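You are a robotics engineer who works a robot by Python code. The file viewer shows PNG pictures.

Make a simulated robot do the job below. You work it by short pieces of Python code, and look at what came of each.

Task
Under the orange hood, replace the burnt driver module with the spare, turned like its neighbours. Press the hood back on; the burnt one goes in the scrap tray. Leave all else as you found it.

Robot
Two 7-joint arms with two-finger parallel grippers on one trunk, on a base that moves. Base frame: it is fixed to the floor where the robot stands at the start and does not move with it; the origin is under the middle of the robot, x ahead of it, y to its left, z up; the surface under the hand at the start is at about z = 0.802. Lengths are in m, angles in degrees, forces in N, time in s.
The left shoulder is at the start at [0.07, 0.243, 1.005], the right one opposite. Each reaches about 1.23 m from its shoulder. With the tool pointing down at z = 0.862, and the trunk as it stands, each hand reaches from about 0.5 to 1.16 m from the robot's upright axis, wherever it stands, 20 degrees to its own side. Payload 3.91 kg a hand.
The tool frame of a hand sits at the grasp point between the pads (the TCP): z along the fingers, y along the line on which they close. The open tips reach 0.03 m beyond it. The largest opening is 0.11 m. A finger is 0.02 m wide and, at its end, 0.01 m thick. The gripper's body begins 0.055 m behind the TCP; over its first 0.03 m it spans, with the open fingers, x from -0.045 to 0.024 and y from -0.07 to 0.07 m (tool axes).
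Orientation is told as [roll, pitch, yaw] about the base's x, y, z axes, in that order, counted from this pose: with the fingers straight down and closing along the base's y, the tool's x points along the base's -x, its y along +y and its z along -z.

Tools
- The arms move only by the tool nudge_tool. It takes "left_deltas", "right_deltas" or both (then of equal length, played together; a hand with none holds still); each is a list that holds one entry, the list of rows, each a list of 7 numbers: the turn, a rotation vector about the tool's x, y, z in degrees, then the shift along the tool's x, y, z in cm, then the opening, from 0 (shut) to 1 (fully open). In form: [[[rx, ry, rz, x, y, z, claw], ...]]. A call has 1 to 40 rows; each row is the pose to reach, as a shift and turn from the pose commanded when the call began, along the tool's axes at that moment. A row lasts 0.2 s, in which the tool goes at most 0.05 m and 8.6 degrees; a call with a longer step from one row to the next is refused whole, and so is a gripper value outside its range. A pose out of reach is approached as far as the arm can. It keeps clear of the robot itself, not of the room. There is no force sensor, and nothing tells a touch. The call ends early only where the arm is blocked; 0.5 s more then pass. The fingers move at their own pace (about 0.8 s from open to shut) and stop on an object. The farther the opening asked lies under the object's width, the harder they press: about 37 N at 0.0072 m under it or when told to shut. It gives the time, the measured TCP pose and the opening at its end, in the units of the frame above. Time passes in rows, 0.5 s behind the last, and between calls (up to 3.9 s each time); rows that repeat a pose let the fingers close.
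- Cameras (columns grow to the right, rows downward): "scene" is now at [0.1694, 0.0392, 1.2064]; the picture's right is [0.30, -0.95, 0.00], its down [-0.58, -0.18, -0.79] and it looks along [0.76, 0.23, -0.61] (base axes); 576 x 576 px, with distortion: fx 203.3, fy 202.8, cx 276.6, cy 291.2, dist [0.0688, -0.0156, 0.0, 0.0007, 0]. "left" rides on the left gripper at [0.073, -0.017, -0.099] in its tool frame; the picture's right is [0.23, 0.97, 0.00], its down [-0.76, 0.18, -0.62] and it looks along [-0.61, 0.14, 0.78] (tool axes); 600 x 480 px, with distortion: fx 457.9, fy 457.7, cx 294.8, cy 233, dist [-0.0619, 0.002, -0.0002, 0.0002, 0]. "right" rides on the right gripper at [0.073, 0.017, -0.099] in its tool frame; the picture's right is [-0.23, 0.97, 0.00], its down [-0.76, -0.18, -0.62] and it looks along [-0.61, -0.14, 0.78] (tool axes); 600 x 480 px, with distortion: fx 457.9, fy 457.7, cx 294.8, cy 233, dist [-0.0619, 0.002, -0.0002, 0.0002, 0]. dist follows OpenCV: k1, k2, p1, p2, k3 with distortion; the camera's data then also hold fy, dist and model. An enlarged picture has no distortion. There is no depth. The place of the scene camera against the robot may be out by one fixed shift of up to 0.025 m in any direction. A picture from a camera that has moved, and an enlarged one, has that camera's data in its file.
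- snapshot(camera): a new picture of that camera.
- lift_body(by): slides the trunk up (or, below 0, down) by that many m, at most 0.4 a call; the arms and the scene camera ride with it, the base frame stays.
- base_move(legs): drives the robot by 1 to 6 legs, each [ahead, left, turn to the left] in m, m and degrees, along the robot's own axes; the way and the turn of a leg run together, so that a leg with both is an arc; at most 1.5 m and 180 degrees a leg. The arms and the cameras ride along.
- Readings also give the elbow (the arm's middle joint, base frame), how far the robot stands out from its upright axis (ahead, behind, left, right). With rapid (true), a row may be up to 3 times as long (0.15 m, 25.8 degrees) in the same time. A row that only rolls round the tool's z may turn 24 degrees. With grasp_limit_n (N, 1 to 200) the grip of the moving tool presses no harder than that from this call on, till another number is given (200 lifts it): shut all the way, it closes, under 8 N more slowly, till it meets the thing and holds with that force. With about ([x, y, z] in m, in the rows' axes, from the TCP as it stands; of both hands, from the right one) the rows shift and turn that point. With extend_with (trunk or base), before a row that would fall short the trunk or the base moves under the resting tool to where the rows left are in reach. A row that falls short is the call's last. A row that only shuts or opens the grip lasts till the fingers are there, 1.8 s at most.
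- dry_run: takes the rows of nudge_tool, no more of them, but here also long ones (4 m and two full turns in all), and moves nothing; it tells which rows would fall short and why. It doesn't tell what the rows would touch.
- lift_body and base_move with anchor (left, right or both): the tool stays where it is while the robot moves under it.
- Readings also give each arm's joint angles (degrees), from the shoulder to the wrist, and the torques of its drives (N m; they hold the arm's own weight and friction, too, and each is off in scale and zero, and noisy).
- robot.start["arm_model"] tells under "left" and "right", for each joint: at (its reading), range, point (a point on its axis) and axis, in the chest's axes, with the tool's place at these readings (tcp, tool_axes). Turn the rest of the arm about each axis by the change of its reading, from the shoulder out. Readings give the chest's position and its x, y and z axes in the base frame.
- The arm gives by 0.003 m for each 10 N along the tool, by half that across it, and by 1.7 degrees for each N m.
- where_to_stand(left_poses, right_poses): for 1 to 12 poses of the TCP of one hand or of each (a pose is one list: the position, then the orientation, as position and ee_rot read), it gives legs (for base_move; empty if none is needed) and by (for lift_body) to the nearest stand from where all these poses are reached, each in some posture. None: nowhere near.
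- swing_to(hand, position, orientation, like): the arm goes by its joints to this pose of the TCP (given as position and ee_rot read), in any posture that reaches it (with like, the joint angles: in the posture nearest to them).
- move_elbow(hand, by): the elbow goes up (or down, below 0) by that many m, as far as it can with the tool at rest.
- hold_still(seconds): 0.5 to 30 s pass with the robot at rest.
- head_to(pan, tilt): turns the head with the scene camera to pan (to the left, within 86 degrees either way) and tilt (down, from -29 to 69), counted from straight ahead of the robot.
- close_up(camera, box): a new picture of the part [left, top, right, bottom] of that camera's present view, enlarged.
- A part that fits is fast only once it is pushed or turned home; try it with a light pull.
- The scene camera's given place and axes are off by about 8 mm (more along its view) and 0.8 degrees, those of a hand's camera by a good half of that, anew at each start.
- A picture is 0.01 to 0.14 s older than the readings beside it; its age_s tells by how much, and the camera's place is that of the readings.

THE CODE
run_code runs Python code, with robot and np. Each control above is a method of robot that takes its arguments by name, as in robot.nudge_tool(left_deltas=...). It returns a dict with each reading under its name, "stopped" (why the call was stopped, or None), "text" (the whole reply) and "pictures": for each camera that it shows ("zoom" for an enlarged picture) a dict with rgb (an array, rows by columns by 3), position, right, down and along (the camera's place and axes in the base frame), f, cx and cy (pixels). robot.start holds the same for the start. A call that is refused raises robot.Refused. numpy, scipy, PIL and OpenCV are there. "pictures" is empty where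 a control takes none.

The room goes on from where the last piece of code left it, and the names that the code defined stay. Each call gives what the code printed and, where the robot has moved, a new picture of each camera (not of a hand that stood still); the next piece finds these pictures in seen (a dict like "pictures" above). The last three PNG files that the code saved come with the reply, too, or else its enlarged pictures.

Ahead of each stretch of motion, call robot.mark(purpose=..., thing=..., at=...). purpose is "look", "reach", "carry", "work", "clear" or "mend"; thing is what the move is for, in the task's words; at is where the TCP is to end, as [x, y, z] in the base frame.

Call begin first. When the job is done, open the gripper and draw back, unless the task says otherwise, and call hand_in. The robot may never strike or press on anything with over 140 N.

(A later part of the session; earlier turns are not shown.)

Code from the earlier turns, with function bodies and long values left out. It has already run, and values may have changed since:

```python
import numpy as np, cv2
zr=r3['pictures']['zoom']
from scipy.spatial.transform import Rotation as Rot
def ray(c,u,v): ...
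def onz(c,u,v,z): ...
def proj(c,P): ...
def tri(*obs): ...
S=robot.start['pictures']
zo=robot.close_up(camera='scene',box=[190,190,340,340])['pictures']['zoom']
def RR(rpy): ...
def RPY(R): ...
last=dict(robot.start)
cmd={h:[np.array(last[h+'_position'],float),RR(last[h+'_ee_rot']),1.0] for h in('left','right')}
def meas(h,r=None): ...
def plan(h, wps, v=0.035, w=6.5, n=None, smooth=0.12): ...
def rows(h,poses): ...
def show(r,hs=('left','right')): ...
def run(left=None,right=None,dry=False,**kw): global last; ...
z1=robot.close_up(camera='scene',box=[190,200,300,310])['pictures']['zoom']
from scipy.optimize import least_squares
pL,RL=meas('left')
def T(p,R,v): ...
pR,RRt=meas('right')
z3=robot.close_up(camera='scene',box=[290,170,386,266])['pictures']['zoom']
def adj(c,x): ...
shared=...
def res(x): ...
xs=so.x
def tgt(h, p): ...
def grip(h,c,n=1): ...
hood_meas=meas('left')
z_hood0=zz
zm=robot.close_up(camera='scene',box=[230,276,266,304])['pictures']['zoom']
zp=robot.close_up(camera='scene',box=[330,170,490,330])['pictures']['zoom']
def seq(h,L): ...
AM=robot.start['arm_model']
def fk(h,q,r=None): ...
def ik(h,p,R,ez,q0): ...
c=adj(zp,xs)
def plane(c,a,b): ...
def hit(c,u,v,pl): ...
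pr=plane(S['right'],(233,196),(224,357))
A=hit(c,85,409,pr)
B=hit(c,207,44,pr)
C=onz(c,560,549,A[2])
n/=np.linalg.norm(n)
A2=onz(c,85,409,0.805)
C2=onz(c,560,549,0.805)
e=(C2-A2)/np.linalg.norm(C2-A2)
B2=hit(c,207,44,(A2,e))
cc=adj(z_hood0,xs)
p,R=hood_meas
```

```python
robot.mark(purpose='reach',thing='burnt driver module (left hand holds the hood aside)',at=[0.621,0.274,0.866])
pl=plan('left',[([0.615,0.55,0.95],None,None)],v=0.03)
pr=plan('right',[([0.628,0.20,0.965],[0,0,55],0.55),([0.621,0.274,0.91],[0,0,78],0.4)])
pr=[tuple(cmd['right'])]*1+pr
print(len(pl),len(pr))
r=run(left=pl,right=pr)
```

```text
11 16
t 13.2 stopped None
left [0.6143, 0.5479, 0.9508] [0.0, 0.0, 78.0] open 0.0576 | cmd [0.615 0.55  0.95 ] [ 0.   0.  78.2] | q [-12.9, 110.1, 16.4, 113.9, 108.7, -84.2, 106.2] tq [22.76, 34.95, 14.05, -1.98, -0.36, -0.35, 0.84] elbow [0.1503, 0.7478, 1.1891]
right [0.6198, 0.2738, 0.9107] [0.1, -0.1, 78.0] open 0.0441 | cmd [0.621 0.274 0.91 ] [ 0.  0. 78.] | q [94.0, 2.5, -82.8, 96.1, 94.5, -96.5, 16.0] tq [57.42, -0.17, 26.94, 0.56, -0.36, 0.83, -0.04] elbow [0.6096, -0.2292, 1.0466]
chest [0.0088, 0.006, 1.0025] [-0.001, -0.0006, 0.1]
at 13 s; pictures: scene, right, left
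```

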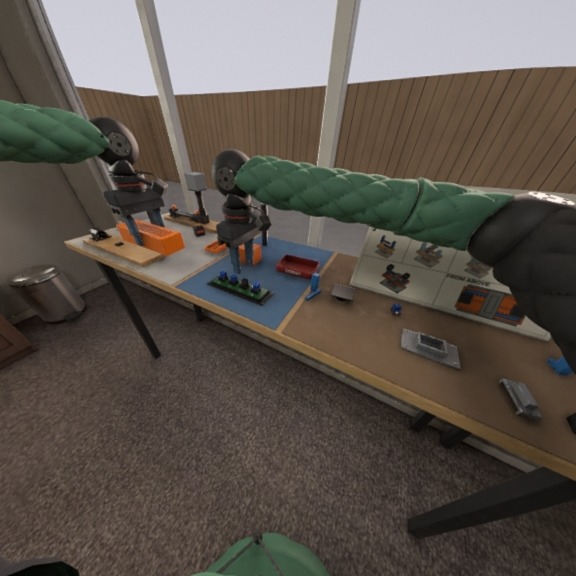

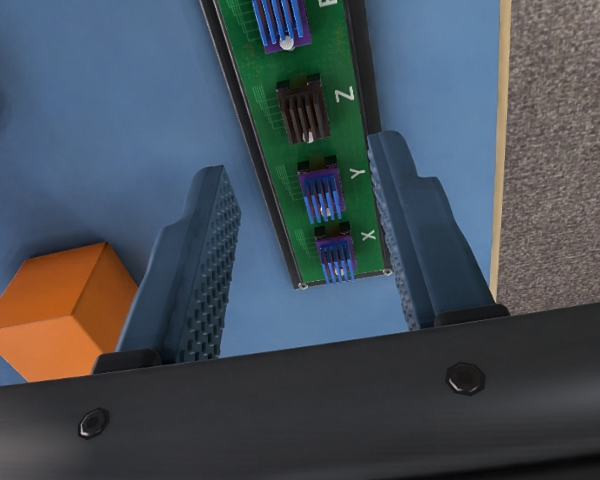

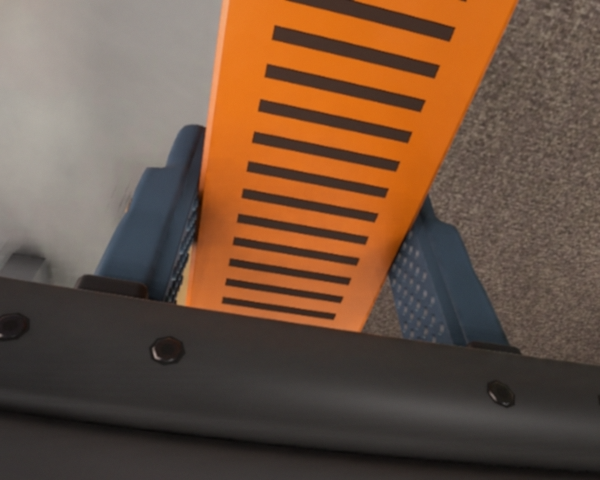

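```python
R1=seen['right'];m1=meas('right')
def cu(cam,box):
    z=robot.close_up(camera=cam,box=box)['pictures']['zoom'];print(cam,box,{a:z[a] for a in('f','cx','cy')},z['rgb'].shape);return z
a1=cu('right',[255,68,355,148])
a2=cu('right',[255,145,380,295])
a3=cu('scene',[205,235,285,315])
```

```text
right [255, 68, 355, 148] {'f': 2693.8, 'cx': 239.3, 'cy': 980.0} (479, 600, 3)
right [255, 145, 380, 295] {'f': 1454.7, 'cx': 227.5, 'cy': 280.9} (479, 600, 3)
scene [205, 235, 285, 315] {'f': 1464.5, 'cx': 513.5, 'cy': 403.9} (576, 576, 3)
at 13 s; pictures: 033_zoom.png, 034_zoom.png, 035_zoom.png
```

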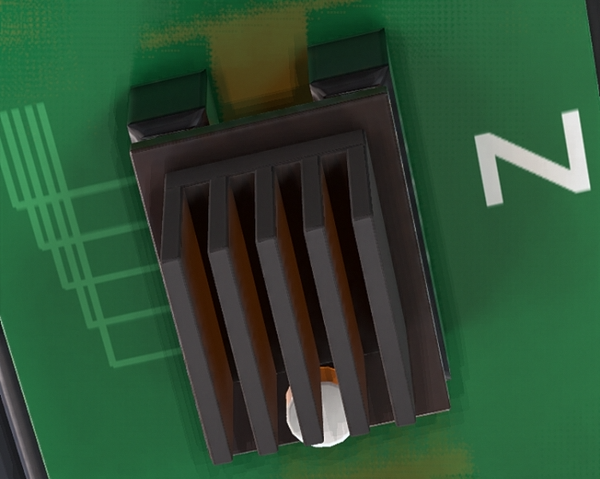

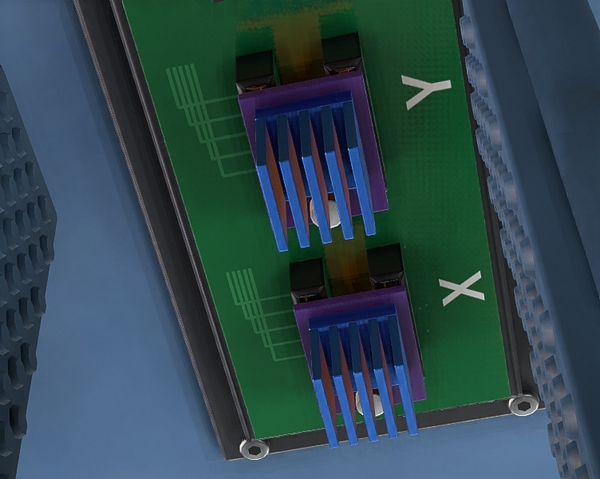

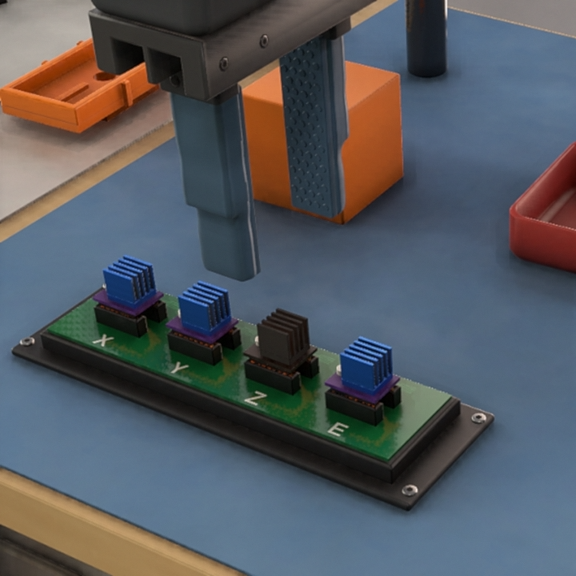

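```python
c=adj(zm,xs)
pairs={'hs -x -y':((376,219),(231,167)),'hs +x -y':((162,263),(275,128)),'hs +x +y':((215,465),(210,109)),'hs -x +y':((416,422),(165,145)),
'pcb -x -y':((386,95),(238,243)),'pcb +x -y':((132,152),(297,192)),'pcb -x +y':((450,411),(137,207))}
p,R=m1;Ps={}
for k,(a,b) in pairs.items():
    P,e=tri((a1,*a),(c,*b));Ps[k]=P;print(k,P,round(e[0],5),'tool',R.T@(P-p))
for h in(0.843,0.845,0.847):
    Q=np.array([onz(a1,*pairs[k][0],h) for k in list(pairs)[:4]]);print(h,Q.mean(0),np.linalg.norm(Q-np.roll(Q,1,0),axis=1),np.degrees(np.arctan2(*(Q[2]+Q[3]-Q[0]-Q[1])[1::-1])))
# row direction from Z and X tops
X=np.array([onz(a2,*uv,0.845) for uv in[(312,380),(408,365),(336,448),(418,433)]]).mean(0);Z=np.array([onz(a1,*pairs[k][0],0.845) for k in list(pairs)[:4]]).mean(0)
print(X,Z,np.linalg.norm(X-Z)/2,np.degrees(np.arctan2(*(X-Z)[1::-1])))
o=last['right_opening']/2
print(proj(R1,[T(p,R,v) for v in[(0.01,-o,0.03),(-0.01,-o,0.03),(0.01,o,0.03),(-0.01,o,0.03)]]))
f1=cu('right',[180,150,280,230]);f2=cu('right',[340,115,440,195])
print(proj(f1,[T(p,R,v) for v in[(0.01,-o,0.03),(-0.01,-o,0.03)]]),proj(f2,[T(p,R,v) for v in[(0.01,o,0.03),(-0.01,o,0.03)]]))
print(proj(adj(a3,xs),[T(p,R,v) for v in[(0.01,-o,0.03),(-0.01,-o,0.03),(0.01,o,0.03),(-0.01,o,0.03)]]))
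```

```text
hs -x -y [0.6094 0.2695 0.8459] 0.00216 tool [0.0065 0.0092 0.0649]
hs +x -y [0.6229 0.2666 0.846 ] 0.00187 tool [ 0.0065 -0.0047  0.0646]
hs +x +y [0.626  0.2813 0.8453] 0.0019 tool [-0.0085 -0.0047  0.0654]
hs -x +y [0.6124 0.2839 0.8457] 0.00195 tool [-0.0082  0.0092  0.0651]
pcb -x -y [0.6073 0.2684 0.8302] 0.00186 tool [0.0081 0.011  0.0805]
pcb +x -y [0.6245 0.2643 0.8309] 0.00196 tool [ 0.0084 -0.0067  0.0798]
pcb -x +y [0.6121 0.2914 0.8303] 0.00214 tool [-0.0155  0.011   0.0805]
0.843 [0.6179 0.2786 0.843 ] [0.0148 0.0142 0.015  0.0141] 77.67198548885474
0.845 [0.6175 0.2777 0.845 ] [0.0146 0.0141 0.0149 0.0139] 77.67198548885466
0.847 [0.6171 0.2768 0.847 ] [0.0144 0.0139 0.0147 0.0137] 77.67198548885492
[0.6341 0.3569 0.845 ] [0.6175 0.2777 0.845 ] 0.04042991720854396 78.16359926087766
[[219.9457 153.1979]
 [238.6672 203.5306]
 [357.5239 124.1436]
 [366.2792 178.7607]]
right [180, 150, 280, 230] {'f': 2720.0, 'cx': 686.9, 'cy': 496.3} (479, 600, 3)
right [340, 115, 440, 195] {'f': 2699.6, 'cx': -265.9, 'cy': 702.7} (479, 600, 3)
[[240.6377  20.3971]
 [353.0468 320.9682]] [[105.542   57.7557]
 [156.4535 382.0778]]
[[330.323  223.3489]
 [289.155  210.134 ]
 [261.093  275.4743]
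 [218.6264 260.797 ]]
at 13 s; pictures: 036_zoom.png, 037_zoom.png
```

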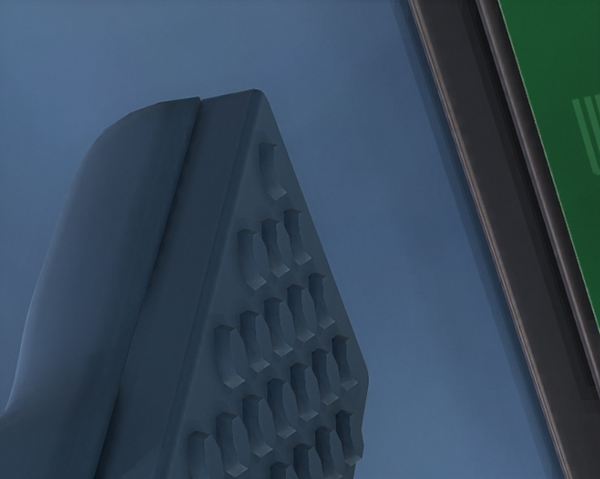

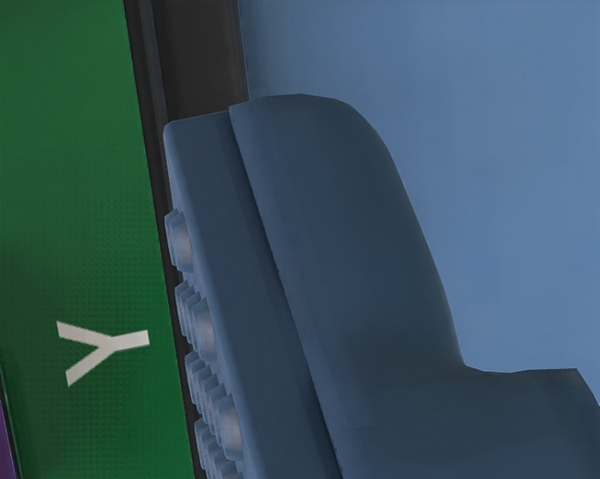

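```python
def adjh(c,m,x): # hand camera correction x, in tool axes; m = measured tool pose at the picture
    R=m[1];return adj(c,np.r_[R@x[:3],R@x[3:6]])
m0=(np.array(robot.start['right_position']),RR(robot.start['right_ee_rot']))
p,R=m1;o=0.02205
def res(v):
    x=v[:6];y=v[6:12];pad=v[12];tip=v[13];hw=v[14];e=[]
    kn=[(z1,T(pL,RL,(hw,-0.055-pad,tip)),(313,277)),(z1,T(pL,RL,(-hw,-0.055-pad,tip)),(285,269)),(z1,T(pL,RL,(hw,0.055+pad,tip)),(179,374)),
    (z3,T(pR,RRt,(hw,0.055+pad,tip)),(80,412)),(z3,T(pR,RRt,(hw,-0.055-pad,tip)),(389,453)),
    (a3,T(p,R,(hw,-o-pad,tip)),(331,219)),(a3,T(p,R,(-hw,-o-pad,tip)),(292,207)),(a3,T(p,R,(hw,o+pad,tip)),(260,273))]
    for c,P,uv in kn:e+=list((proj(adj(c,x),P)[0]-uv)/c['f']*0.5/0.001)
    for c,m,P,uv in[(f1,m1,(hw,-o-pad,tip),(263,90)),(f1,m1,(-hw,-o-pad,tip),(369,380)),(f2,m1,(hw,o+pad,tip),(164,124))]:
        e+=list((proj(adjh(c,m,y),T(*m,P))[0]-uv)/c['f']*0.15/0.0003)
    for (a,b) in shared[:4]:e.append(2*tri((adj(a[0],x),a[1],a[2]),(adjh(b[0],m0,y),b[1],b[2]))[1][0]/0.002)
    for k,(a,b) in pairs.items():e.append(2*tri((adjh(a1,m1,y),*a),(adj(zm,x),*b))[1][0]/0.002)
    e.append(2*tri((adjh(a2,m1,y),523,405),(adj(a3,x),26,341))[1][0]/0.002)
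    e+=list(x[3:6]/0.014)+list(x[:3]/0.025)+list(y[:3]/0.004)+list(y[3:]/0.008)+[(pad-0.001)/0.001,(tip-0.03)/0.001,(hw-0.01)/0.0005]
    return e
so=least_squares(res,np.r_[xs,np.zeros(6)+1e-4,0.001,0.03,0.01]);v=so.x;xs2=v[:6];yr=v[6:12]
print(xs2[:3],np.degrees(xs2[3:]),yr[:3],np.degrees(yr[3:]),v[12:]);print(so.fun.round(1))
for k,(a,b) in pairs.items():
    P,e=tri((adjh(a1,m1,yr),*a),(adj(zm,xs2),*b));Ps[k]=P;print(k,P,round(e[0],5),'tool',R.T@(P-p))
H=np.mean([Ps[k] for k in list(pairs)[:4]],0);print(H,R.T@(H-p))
for a,b in shared[:4]:print(tri((adj(a[0],xs2),a[1],a[2]),(adjh(b[0],m0,yr),b[1],b[2])))
```

```text
[ 0.0138  0.0026 -0.0268] [-0.4342  0.2005  0.2296] [ 0.0033 -0.0017  0.0009] [-0.1618  0.1135 -0.0361] [0.0012 0.0299 0.0098]
[-0.2 -0.4 -0.6 -0.4  0.5 -1.3 -0.   0.6 -0.2 -0.2  0.3  0.6 -0.2  0.3
 -0.1  0.9 -0.2  0.3  0.1 -0.1  0.  -0.2  0.1  0.   0.2  0.2  0.1  0.1
  0.1  0.   0.2  0.   0.1  0.2 -0.5  0.2  0.3  0.6  0.1 -1.1  0.8 -0.4
  0.2 -0.4  0.2 -0.1  0.2 -0.1 -0.4]
hs -x -y [0.6093 0.2678 0.8449] 0.00013 tool [0.0082 0.0089 0.0658]
hs +x -y [0.6228 0.2648 0.8452] 0.00012 tool [ 0.0083 -0.005   0.0654]
hs +x +y [0.6261 0.2796 0.8443] 7e-05 tool [-0.0069 -0.0051  0.0664]
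hs -x +y [0.6125 0.2823 0.8445] 5e-05 tool [-0.0067  0.0088  0.0662]
pcb -x -y [0.6071 0.2666 0.8295] 0.00018 tool [0.0098 0.0107 0.0812]
pcb +x -y [0.6243 0.2624 0.8303] 3e-05 tool [ 0.0104 -0.0069  0.0804]
pcb -x +y [0.6122 0.2898 0.8291] 0.00015 tool [-0.014   0.0107  0.0816]
[0.6177 0.2736 0.8447] [0.0007 0.0019 0.066 ]
(array([ 0.6455, -0.1371,  0.813 ]), [np.float64(0.00013720457699429418), np.float64(0.0001372045769942298)])
(array([ 0.6412, -0.1288,  0.8097]), [np.float64(4.312180157842139e-05), np.float64(4.3121801578523165e-05)])
(array([ 0.6444, -0.1464,  0.8106]), [np.float64(0.00016078099667779302), np.float64(0.00016078099667771252)])
(array([ 0.6652, -0.1252,  0.8094]), [np.float64(0.00017203064682349634), np.float64(0.0001720306468235142)])
at 13 s; pictures: none, as the robot has not moved
```

```python
robot.mark(purpose='reach',thing='burnt driver module',at=[0.6177,0.2736,0.8625])
t=tgt('right',[0.6177,0.2736,0.8625])
r=run(right=plan('right',[(t,[0,0,78.1],0.25)],v=0.012))
m2=meas('right')
b1=cu('right',[240,130,360,226])
b2=cu('scene',[222,262,270,310])
```

```text
t 15.0 stopped None
right [0.6177, 0.2749, 0.8623] [0.1, 0.1, 78.1] open 0.0271 | cmd [0.6189 0.2738 0.8618] [ 0.   0.  78.1] | q [91.2, 2.6, -85.1, 96.9, 91.4, -94.7, 16.4] tq [57.26, -2.15, 26.87, 1.0, -0.16, 0.79, -0.1] elbow [0.6119, -0.2308, 1.0192]
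chest [0.0089, 0.006, 1.0025] [-0.001, -0.0006, 0.1]
right [240, 130, 360, 226] {'f': 2271.6, 'cx': 274.1, 'cy': 513.3} (479, 600, 3)
scene [222, 262, 270, 310] {'f': 2435.8, 'cx': 653.3, 'cy': 350.6} (576, 576, 3)
at 15 s; pictures: scene, right, 039_zoom.png, 040_zoom.png
```

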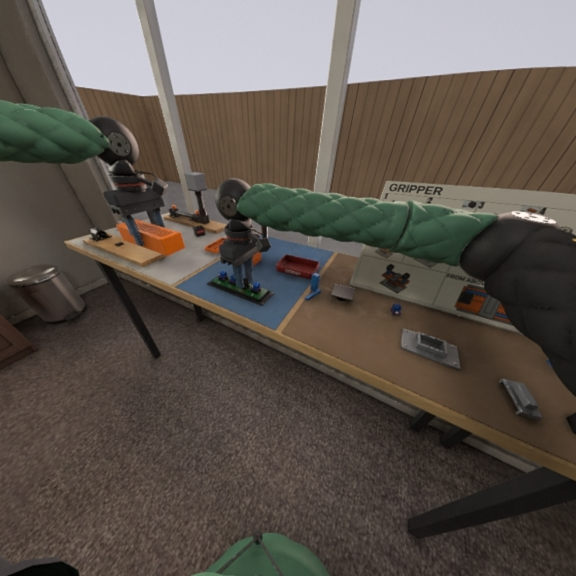

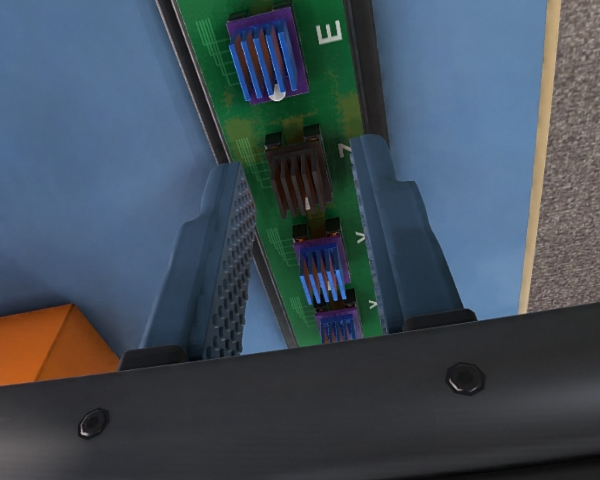

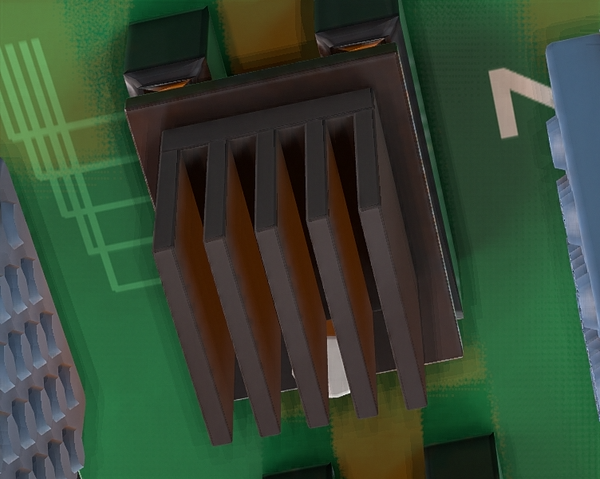

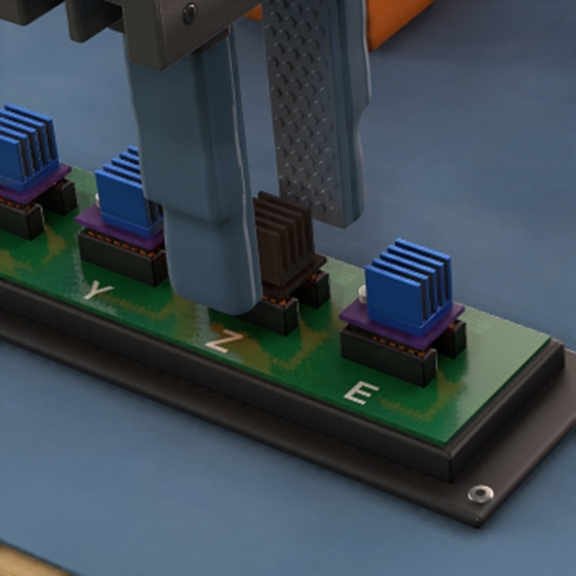

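```python
def ctool(c,m): # camera expressed in the tool frame (with correction)
    c=adjh(c,m,yr);p,R=m;c=dict(c);c['position']=R.T@(c['position']-p)
    for k in('right','down','along'):c[k]=R.T@c[k]
    return c
ct=ctool(b1,m2)
hs_uv=[(382,206),(153,253),(210,445),(427,406)];pcb_uv=[(399,52),(125,111),(463,357)]
for zt in(0.0165,0.0175,0.0185):
    Q=np.array([onz(ct,*uv,zt) for uv in hs_uv]);print(zt,Q.mean(0),np.linalg.norm(Q-np.roll(Q,1,0),axis=1),np.degrees(np.arctan2(*(Q[0]+Q[1]-Q[2]-Q[3])[1::-1])))
print([onz(ct,*uv,0.0325) for uv in pcb_uv])
print('fingers',onz(ct,546,45,0.03),onz(ct,87,395,0.03))
for k,uv in zip(['hs -x -y','hs +x -y','hs +x +y','hs -x +y','pcb -x -y','pcb +x -y','pcb -x +y'],hs_uv+pcb_uv):
    P,e=tri((adjh(b1,m2,yr),*uv),(adj(zm,xs2),*pairs[k][1]));print(k,P,round(e[0],5),m2[1].T@(P-m2[0]))
```

```text
0.0165 [ 0.0028 -0.0015  0.0165] [0.0146 0.0137 0.0144 0.0138] 0.6178915829972309
0.0175 [ 0.0022 -0.0016  0.0175] [0.0147 0.0138 0.0145 0.0139] 0.6178915829972192
0.0185 [ 0.0015 -0.0018  0.0185] [0.0149 0.014  0.0146 0.014 ] 0.6178915829972278
[array([0.0114, 0.0075, 0.0325]), array([ 0.0113, -0.0104,  0.0325]), array([-0.0125,  0.0073,  0.0325])]
fingers [0.011  0.0165 0.03  ] [-0.0079 -0.0183  0.03  ]
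hs -x -y [0.6107 0.2679 0.8437] 0.0005 [0.0083 0.0054 0.0186]
hs +x -y [0.6243 0.265  0.844 ] 0.00065 [ 0.0083 -0.0085  0.0183]
hs +x +y [0.628  0.2802 0.8426] 0.00059 [-0.0073 -0.009   0.0197]
hs -x +y [0.614  0.2828 0.8431] 0.00048 [-0.007   0.0052  0.0192]
pcb -x -y [0.6081 0.2667 0.8284] 0.00065 [0.01   0.0076 0.0339]
pcb +x -y [0.6257 0.2626 0.829 ] 0.00055 [ 0.0104 -0.0104  0.0333]
pcb -x +y [0.6135 0.2902 0.8278] 0.0003 [-0.0142  0.0072  0.0345]
at 15 s; pictures: none, as the robot has not moved
```

```python
r=robot.snapshot(camera='right');print(r['text'])
print({k:v for k,v in r.items() if k not in('pictures','text')})
b1=cu('right',[240,130,360,226])
print(b1['position'],b1['age_s'])
```

```text
taken
{'stopped': None, 'taken': ''}
right [240, 130, 360, 226] {'f': 2271.6, 'cx': 274.1, 'cy': 513.3} (479, 600, 3)
[0.5869 0.2057 0.961 ] 0.105
at 15 s; pictures: 043_zoom.png
```

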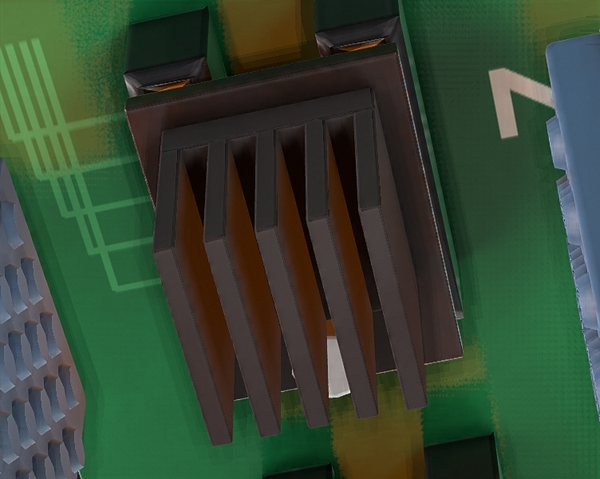

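```python
for c,m in((zr,m0),(a1,m1),(f2,m1),(b1,m2)):
    p,R=m;print(R.T@(c['position']-p),R.T@c['right'],R.T@c['down'],R.T@c['along'])
print(onz(ctool(f2,m1),164,124,0.03),onz(ctool(f1,m1),263,90,0.03),onz(ctool(f1,m1),369,380,0.03))
g1=cu('right',[200,130,400,290])
```

```text
[ 0.0738  0.018  -0.0993] [-0.229   0.9734  0.0011] [-0.7628 -0.1787 -0.6216] [-0.6048 -0.1431  0.7834]
[ 0.0731  0.017  -0.0996] [-0.2258  0.9741 -0.0003] [-0.7634 -0.1771 -0.6213] [-0.6052 -0.14    0.7836]
[ 0.0731  0.017  -0.0996] [-0.2258  0.9741 -0.0003] [-0.7634 -0.1771 -0.6213] [-0.6052 -0.14    0.7836]
[ 0.0742  0.016  -0.0985] [-0.2285  0.9735 -0.0014] [-0.7616 -0.1796 -0.6227] [-0.6065 -0.1412  0.7824]
[0.0097 0.0232 0.03  ] [ 0.0098 -0.0231  0.03  ] [-0.0099 -0.0233  0.03  ]
right [200, 130, 400, 290] {'f': 1362.3, 'cx': 284.3, 'cy': 308.3} (479, 600, 3)
at 15 s; pictures: 044_zoom.png
```

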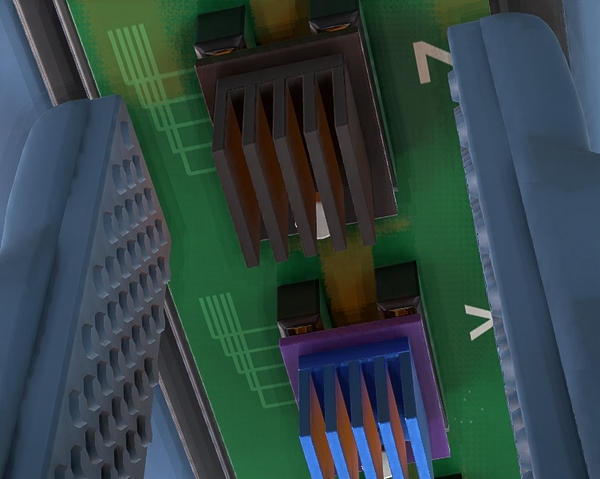

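```python
_c=ctool(a1,m1);CT={k:_c[k] for k in('position','right','down','along')}
def ctl(c):
    c=dict(c);c.update(CT);return c
ct=ctl(b1)
for zt in(0.0165,0.0175,0.0185):
    Q=np.array([onz(ct,*uv,zt) for uv in hs_uv]);print(zt,Q.mean(0),np.linalg.norm(Q-np.roll(Q,1,0),axis=1),np.degrees(np.arctan2(*(Q[0]+Q[1]-Q[2]-Q[3])[1::-1])))
print([onz(ct,*uv,0.0325) for uv in pcb_uv])
print('fingers',onz(ct,546,45,0.03),onz(ct,87,395,0.03),onz(ctl(g1),120,96,0.03),onz(ctl(g1),448,28,0.03))
Q=np.array([onz(ctl(a1),*pairs[k][0],0.066) for k in list(pairs)[:4]]);print(Q.mean(0),np.linalg.norm(Q-np.roll(Q,1,0),axis=1))
```

```text
0.0165 [ 0.0013 -0.0005  0.0165] [0.0147 0.0138 0.0145 0.0139] 0.44205845592931026
0.0175 [ 0.0007 -0.0006  0.0175] [0.0148 0.014  0.0146 0.014 ] 0.44205845592931686
0.0185 [ 0.     -0.0008  0.0185] [0.0149 0.0141 0.0147 0.0141] 0.4420584559293267
[array([0.01  , 0.0085, 0.0325]), array([ 0.0099, -0.0095,  0.0325]), array([-0.0139,  0.0084,  0.0325])]
fingers [0.0097 0.0176 0.03  ] [-0.0094 -0.0174  0.03  ] [ 0.0097 -0.0178  0.03  ] [0.0096 0.0177 0.03  ]
[0.0007 0.0019 0.066 ] [0.0145 0.014  0.0148 0.0138]
at 15 s; pictures: none, as the robot has not moved
```

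```python
p,R,_=cmd['right']
p=p+R@np.array([0,-0.0005,0])
r=run(right=[(p,R,0.18),(p,R,0.0),(p,R,0.0)])
sock_cmd=[p.copy(),R.copy()];sock_meas=meas('right')
ref=cu('right',[240,115,360,211]);ref_full=seen['right'] if False else r['pictures']['right']
ref_s=cu('scene',[222,262,270,310])
```

```text
t 16.0 stopped None
right [0.6183, 0.2732, 0.8632] [0.3, 0.1, 78.0] open 0.0129 | cmd [0.6194 0.2737 0.8618] [ 0.   0.  78.1] | q [91.1, 2.7, -85.0, 97.0, 91.5, -94.6, 16.4] tq [56.64, -2.51, 26.81, 2.61, -0.07, 1.31, -0.04] elbow [0.6131, -0.2339, 1.0136]
chest [0.0089, 0.0057, 1.0025] [-0.001, -0.0006, 0.1]
right [240, 115, 360, 211] {'f': 2267.6, 'cx': 274.0, 'cy': 587.7} (479, 600, 3)
Traceback (most recent call last):
  File "code24", line 6, in <module>
    ref=cu('right',[240,115,360,211]);ref_full=seen['right'] if False else r['pictures']['right']
                                                                           ~~~~~~~~~~~~~^^^^^^^^^
KeyError: 'right'
at 16 s; pictures: scene, right, 046_zoom.png
```

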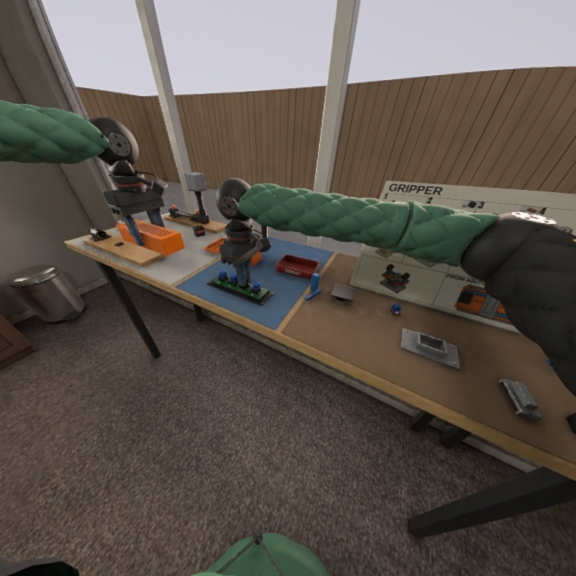

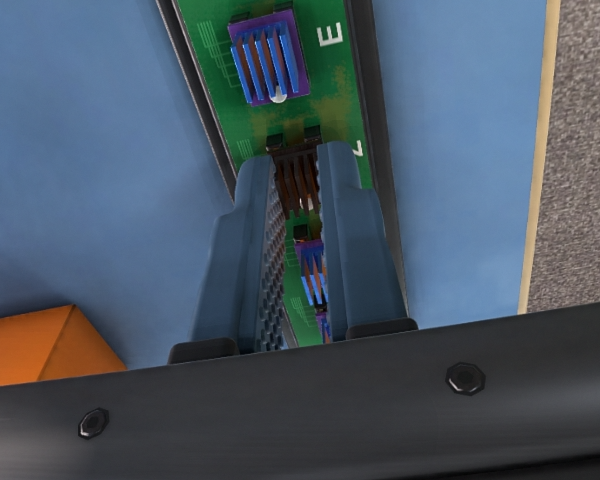

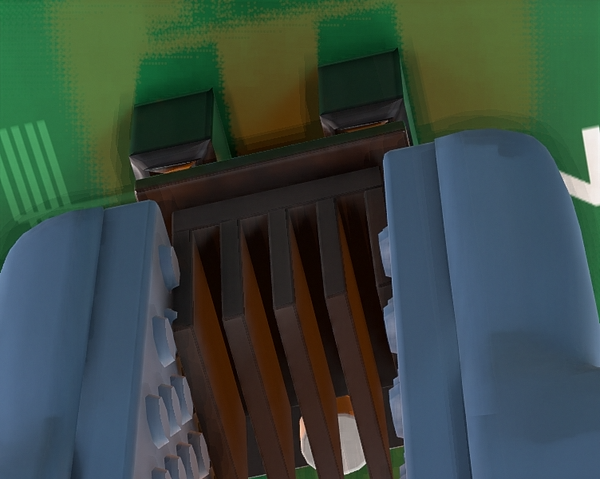

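```python
ref_full=seen['right']
ref_s=cu('scene',[222,262,270,310])
robot.mark(purpose='work',thing='burnt driver module',at=[0.618,0.2735,0.879])
p,R,_=cmd['right']
r=run(right=[(p+[0,0,d],R,0.0) for d in(0.001,0.003,0.005,0.008,0.011,0.014,0.016)])
up_meas=meas('right')
ref_up=cu('right',[240,85,360,181])
ref_up_s=cu('scene',[222,262,270,310])
```

```text
scene [222, 262, 270, 310] {'f': 2435.8, 'cx': 653.3, 'cy': 350.6} (576, 576, 3)
t 17.7 stopped None
right [0.6177, 0.2745, 0.8775] [0.1, 0.0, 78.0] open 0.0129 | cmd [0.6194 0.2737 0.8778] [ 0.   0.  78.1] | q [92.4, 2.5, -84.6, 96.9, 92.6, -94.9, 16.5] tq [57.78, -2.74, 26.03, 1.41, -0.4, 0.82, -0.13] elbow [0.6122, -0.232, 1.0258]
chest [0.0095, 0.0051, 0.9997] [-0.001, -0.0006, 0.1]
right [240, 85, 360, 181] {'f': 2257.3, 'cx': 274.0, 'cy': 735.5} (479, 600, 3)
scene [222, 262, 270, 310] {'f': 2435.8, 'cx': 653.3, 'cy': 350.6} (576, 576, 3)
at 18 s; pictures: scene, right, 048_zoom.png, 050_zoom.png, 051_zoom.png
```

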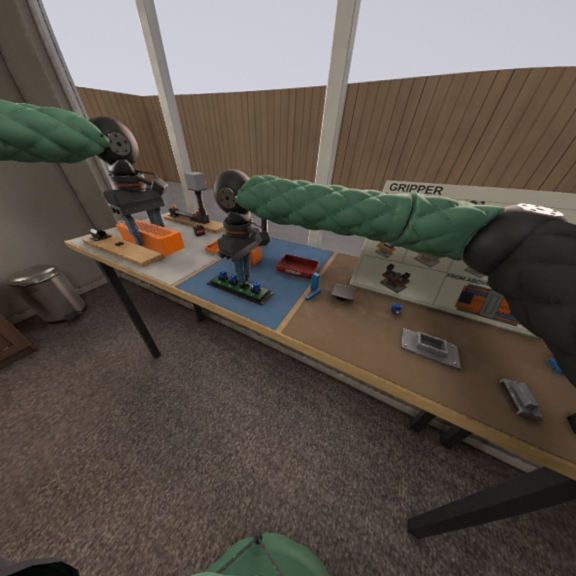

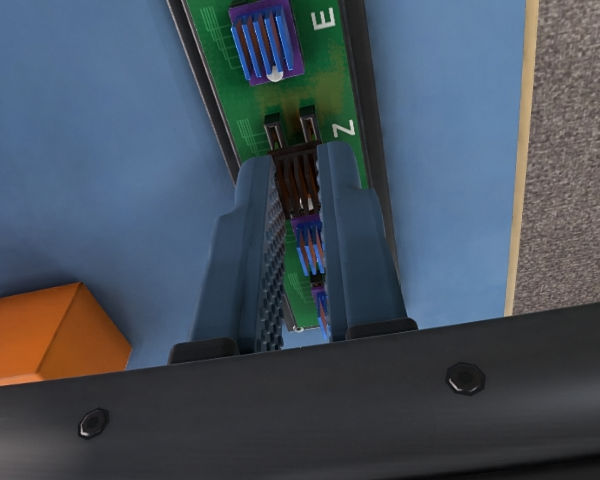

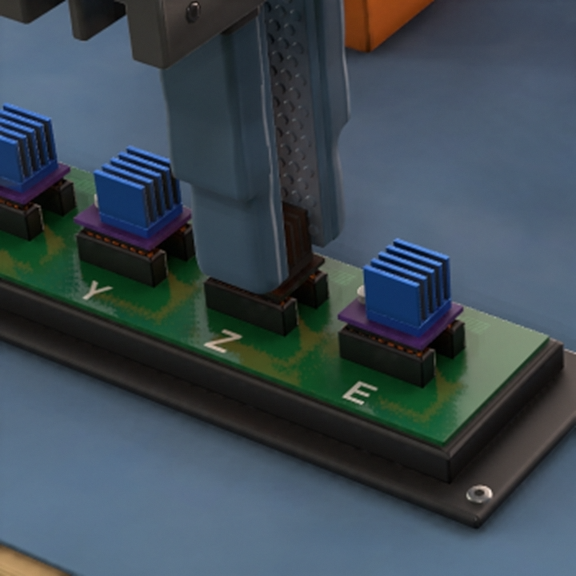

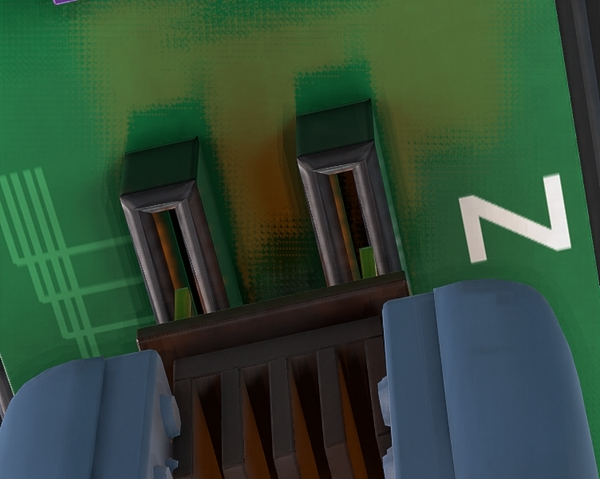

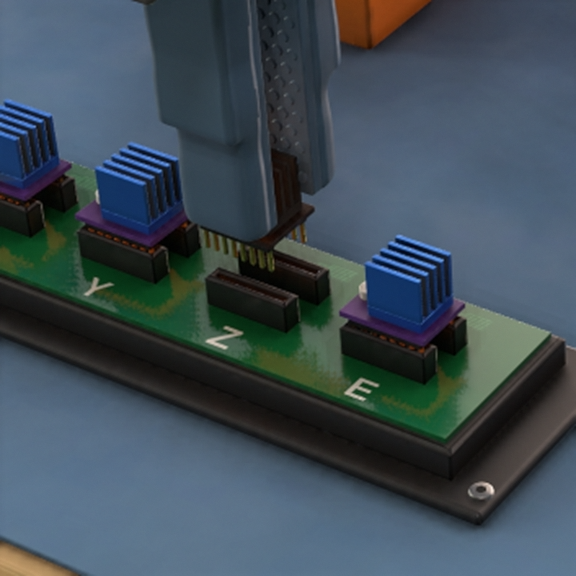

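```python
ct=ctl(ref_up)
print('pcb near corners',onz(ctl(ref),136,190,0.0325),onz(ctl(ref),404,131,0.0325), onz(ct,137,340,0.0325),onz(ct,404,281,0.0325))
for uv in[(182,289),(367,248)]:print('pin tip',[hit(ct,*uv,(np.array([x,0,0]),np.array([1.,0,0]))) for x in(0.007,0.0075,0.008)])
for nm,c,uvs in(('up',ct,[(120,197),(197,180),(297,157),(374,140)]),('seated',ctl(ref),[(129,154),(211,136),(320,115),(402,96)])):
    for z in((0.051,0.052,0.053) if nm=='up' else (0.035,0.036,0.037)):
        Q=np.array([onz(c,*uv,z) for uv in uvs]);print(nm,z,Q.mean(0),Q[:,1])
c=adj(zo,xs2)
for h in(0.822,0.826):
    Q=np.array([onz(c,*p,h) for p in [(326,288),(468,326),(499,276),(365,245)]]);print(Q,Q.mean(0))
c=adjh(S['right'],m0,yr);print([onz(c,*p,0.824) for p in [(377,155),(376,262)]],onz(c,350,130,0.86))
c=adjh(zr,m0,yr)
Q=np.array([onz(c,*p,0.826) for p in [(118,296),(205,254),(292,361),(207,400)]]);print(Q,Q.mean(0),np.linalg.norm(Q-np.roll(Q,1,0),axis=1),np.degrees(np.arctan2(*(Q[0]+Q[1]-Q[2]-Q[3])[1::-1])))
```

```text
pcb near corners [ 0.0095 -0.0089  0.0325] [0.0097 0.0088 0.0325] [ 0.0095 -0.0089  0.0325] [0.0097 0.0088 0.0325]
pin tip [array([ 0.007 , -0.0069,  0.0435]), array([ 0.0075, -0.0067,  0.0424]), array([ 0.008 , -0.0065,  0.0414])]
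pin tip [array([0.007 , 0.0062, 0.0437]), array([0.0075, 0.0063, 0.0427]), array([0.008 , 0.0064, 0.0417])]
up 0.051 [ 0.0113 -0.0013  0.051 ] [-0.0105 -0.0049  0.0024  0.0079]
up 0.052 [ 0.0109 -0.0014  0.052 ] [-0.0107 -0.005   0.0023  0.0079]
up 0.053 [ 0.0105 -0.0015  0.053 ] [-0.0109 -0.0052  0.0022  0.0078]
seated 0.035 [ 0.0109 -0.      0.035 ] [-0.0091 -0.0036  0.0036  0.009 ]
seated 0.036 [ 0.0104 -0.0002  0.036 ] [-0.0093 -0.0038  0.0035  0.0089]
seated 0.037 [ 0.0099 -0.0003  0.037 ] [-0.0095 -0.0039  0.0034  0.0089]
[[0.761  0.2265 0.822 ]
 [0.7393 0.0961 0.822 ]
 [0.8307 0.0833 0.822 ]
 [0.8504 0.2155 0.822 ]] [0.7954 0.1554 0.822 ]
[[0.7546 0.2244 0.826 ]
 [0.7331 0.0955 0.826 ]
 [0.8235 0.0828 0.826 ]
 [0.8429 0.2136 0.826 ]] [0.7885 0.1541 0.826 ]
[array([0.7293, 0.0962, 0.824 ]), array([0.8315, 0.0832, 0.824 ])] [0.6879 0.0797 0.86  ]
[[ 0.6509 -0.1431  0.826 ]
 [ 0.6485 -0.1296  0.826 ]
 [ 0.6635 -0.1274  0.826 ]
 [ 0.6659 -0.1407  0.826 ]] [ 0.6572 -0.1352  0.826 ] [0.0152 0.0137 0.0152 0.0136] -171.1391063360126
at 18 s; pictures: none, as the robot has not moved
```

```python
robot.mark(purpose='carry',thing='burnt driver module to the scrap tray',at=[0.785,0.158,0.851])
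pl=plan('right',[([0.625,0.270,0.905],[0,0,79],None),([0.70,0.22,0.92],[0,0,98],None),([0.778,0.163,0.895],[0,0,118],None),([0.786,0.158,0.851],[0,0,120],None)],v=0.028)
print(len(pl))
r=run(right=pl)
t1=cu('scene',[265,235,335,305])
```

```text
12
t 20.7 stopped None
right [0.7846, 0.158, 0.8515] [0.1, -0.2, 119.9] open 0.0129 | cmd [0.786 0.158 0.851] [  0.   0. 120.] | q [89.8, 11.8, -84.9, 86.4, 89.2, -94.6, -45.4] tq [64.67, -1.83, 26.72, 1.62, -0.42, 0.76, 0.02] elbow [0.6074, -0.3173, 1.004]
chest [0.0096, 0.0051, 1.0054] [-0.001, -0.0006, 0.1]
scene [265, 235, 335, 305] {'f': 1675.1, 'cx': 96.5, 'cy': 462.1} (576, 576, 3)
at 21 s; pictures: scene, right, 054_zoom.png
```

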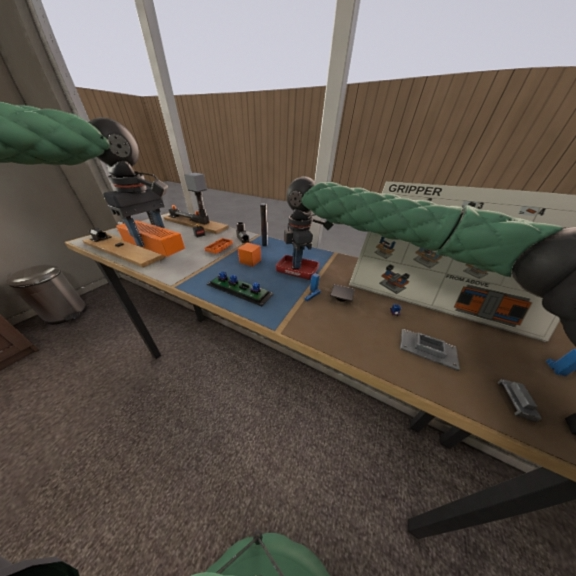

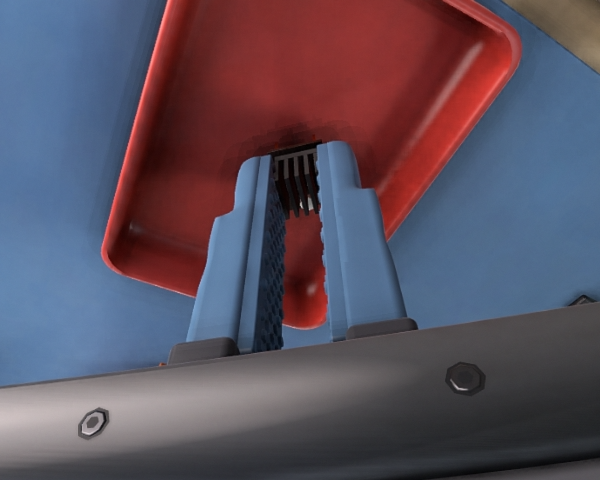

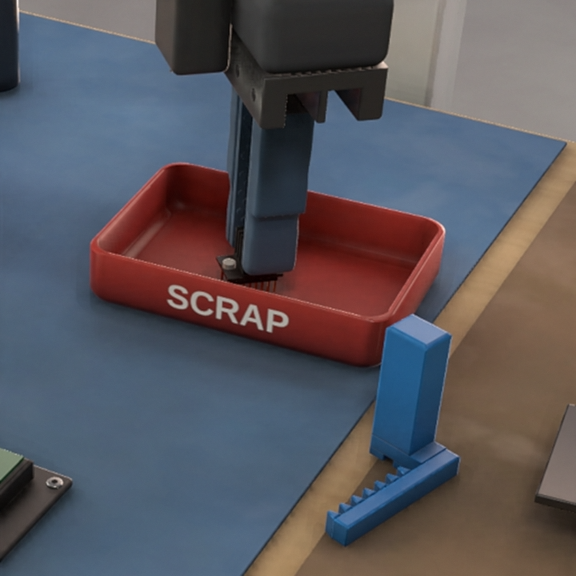

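```python
robot.mark(purpose='clear',thing='burnt driver module',at=[0.786,0.158,0.849])
p,R,_=cmd['right']
p=p+[0,0,-0.002]
r=run(right=[(p,R,0.0),(p,R,0.3)])
robot.mark(purpose='reach',thing='spare driver module',at=[0.657,-0.135,0.845])
pl=plan('right',[([0.784,0.156,0.895],[0,0,121],0.3),([0.735,0.08,0.945],[0,0,143],0.3),([0.675,-0.07,0.935],[0,0,175],0.3),([0.658,-0.135,0.885],[0,0,188.8],0.3)],v=0.032)
print(len(pl))
d=run(right=pl,dry=True)
if 'every row' in d['text']:
    r=run(right=pl);m3=meas('right')
    s1=cu('right',[245,90,365,186]);s2=cu('scene',[360,255,430,325]);t2=cu('scene',[270,243,326,285])
```

```text
t 21.4 stopped None
right [0.7849, 0.1582, 0.8497] [0.2, -0.1, 119.9] open 0.0329 | cmd [0.786 0.158 0.849] [  0.   0. 120.] | q [89.6, 11.8, -84.9, 86.3, 89.1, -94.6, -45.5] tq [65.02, -1.78, 27.62, 3.43, -0.29, 0.91, -0.05] elbow [0.6067, -0.3143, 1.0037]
chest [0.0097, 0.0051, 1.0054] [-0.001, -0.0006, 0.1]
16
every row is in reach
t 25.0 stopped None
right [0.6552, -0.1351, 0.8852] [-0.1, -0.2, -171.4] open 0.0329 | cmd [ 0.658 -0.135  0.885] [   0.     0.  -171.2] | q [87.1, 45.1, -77.8, 119.1, 93.1, -99.7, -114.4] tq [49.64, -0.64, 24.47, 1.44, -0.43, 0.76, 0.02] elbow [0.478, -0.6006, 0.9931]
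chest [0.007, 0.0027, 1.0044] [-0.001, -0.0006, 0.1]
right [245, 90, 365, 186] {'f': 2257.3, 'cx': 249.2, 'cy': 710.4} (479, 600, 3)
scene [360, 255, 430, 325] {'f': 1691.0, 'cx': -671.3, 'cy': 297.7} (576, 576, 3)
scene [270, 243, 326, 285] {'f': 2097.0, 'cx': 68.2, 'cy': 568.3} (576, 576, 3)
at 25 s; pictures: scene, right, 059_zoom.png, 060_zoom.png, 061_zoom.png
```

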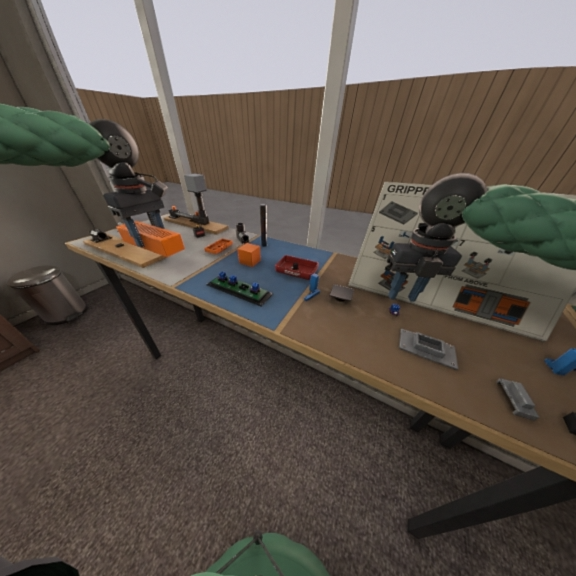

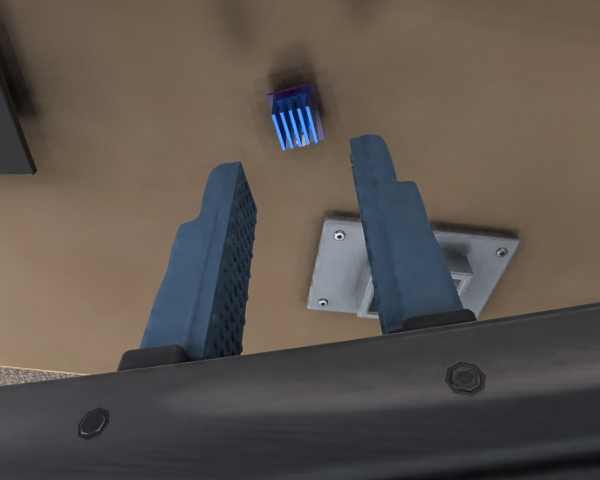

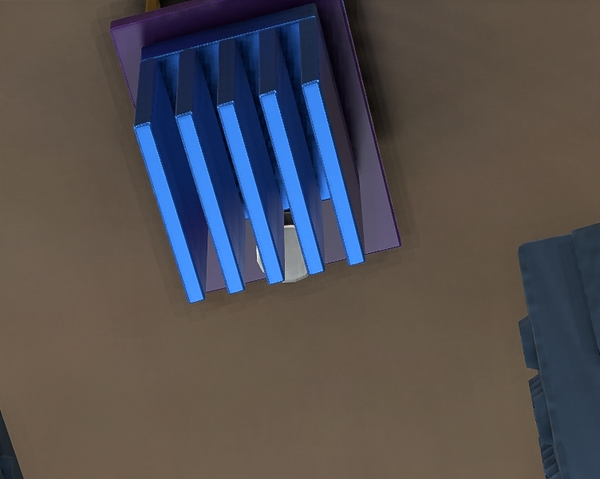

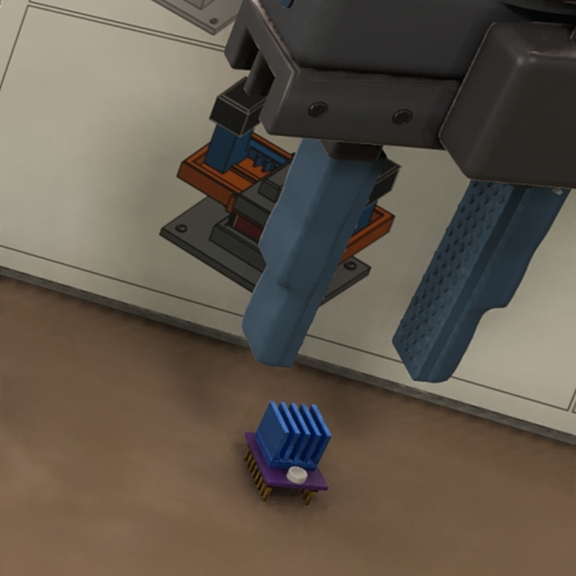

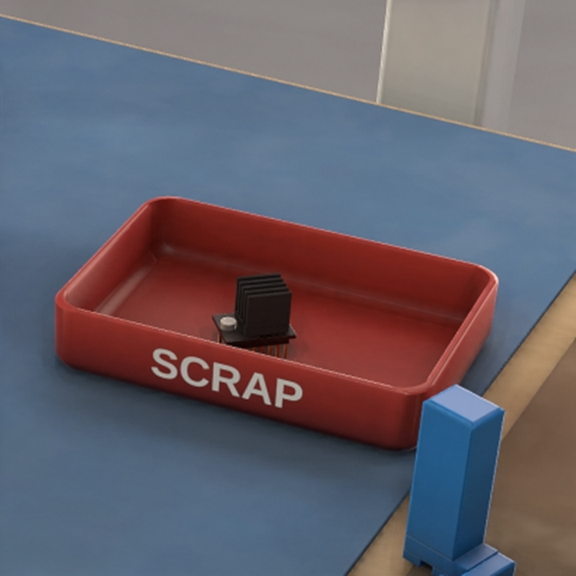

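```python
ct=ctl(s1)
uvs=[(319,80),(135,126),(191,303),(365,262)]
for zt in(0.056,0.058,0.060):
    Q=np.array([onz(ct,*uv,zt) for uv in uvs]);print(zt,Q.mean(0),np.linalg.norm(Q-np.roll(Q,1,0),axis=1),np.degrees(np.arctan2(*(Q[0]+Q[1]-Q[2]-Q[3])[1::-1])),T(*m3,Q.mean(0)))
print([onz(ct,*uv,0.073) for uv in[(111,28),(401,245)]])
def cbase(c,m):
    c=ctl(c);p,R=m;c['position']=p+R@c['position']
    for k in('right','down','along'):c[k]=R@c[k]
    return c
for a,b in zip(uvs,[(318,405),(271,402),(283,433),(332,437)]):
    pass
cr=adjh(zr,m0,yr)
for a,b in zip([(319,80),(135,126),(191,303),(365,262)],[(207,400),(292,361),(205,254),(118,296)]):
    P,e=tri((cbase(s1,m3),*a),(cr,*b));print(P,e[0],m3[1].T@(P-m3[0]))
```

```text
0.056 [ 0.0047 -0.0005  0.056 ] [0.0148 0.0137 0.0148 0.0136] -1.8019461577116656 [ 0.6596 -0.1338  0.8292]
0.058 [ 0.0038 -0.0008  0.058 ] [0.015  0.0139 0.015  0.0138] -1.8019461577116536 [ 0.6586 -0.1337  0.8272]
0.06 [ 0.0028 -0.001   0.06  ] [0.0152 0.0141 0.0152 0.014 ] -1.801946157711656 [ 0.6576 -0.1337  0.8252]
[array([ 0.0131, -0.0099,  0.073 ]), array([-0.0103,  0.0087,  0.073 ])]
[ 0.6662 -0.1398  0.8263] 0.0008016915154466894 [0.0104 0.0064 0.0588]
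[ 0.6638 -0.1261  0.8267] 0.000908351648431188 [ 0.0101 -0.0075  0.0585]
[ 0.6488 -0.1288  0.8262] 0.0007866193551456928 [-0.0051 -0.0071  0.059 ]
[ 0.6513 -0.1424  0.8261] 0.0007122516526019076 [-0.0048  0.0067  0.0591]
at 25 s; pictures: none, as the robot has not moved
```

```python
p,R,_=cmd['right']
Rn=R@Rot.from_rotvec([0,0,-2.0],degrees=True).as_matrix()
r=run(right=plan('right',[(p+R@np.array([0.0031,-0.0008,0.0412]),Rn,0.3)],v=0.012));m4=meas('right')
s3=cu('right',[240,130,360,226]);s4=cu('scene',[370,275,425,330])
```

```text
t 26.4 stopped None
right [0.6581, -0.1322, 0.8449] [0.1, -0.2, -169.6] open 0.0329 | cmd [ 0.6609 -0.1337  0.8438] [   0.     0.  -169.2] | q [84.9, 45.1, -79.9, 119.2, 89.7, -97.3, -116.6] tq [48.9, -0.03, 24.42, 3.63, -0.34, 0.92, 0.02] elbow [0.4754, -0.5998, 0.9746]
chest [0.0071, 0.0029, 1.0047] [-0.001, -0.0006, 0.1]
right [240, 130, 360, 226] {'f': 2271.6, 'cx': 274.1, 'cy': 513.3} (479, 600, 3)
scene [370, 275, 425, 330] {'f': 2157.0, 'cx': -962.6, 'cy': 169.9} (576, 576, 3)
at 26 s; pictures: scene, right, 064_zoom.png, 065_zoom.png
```

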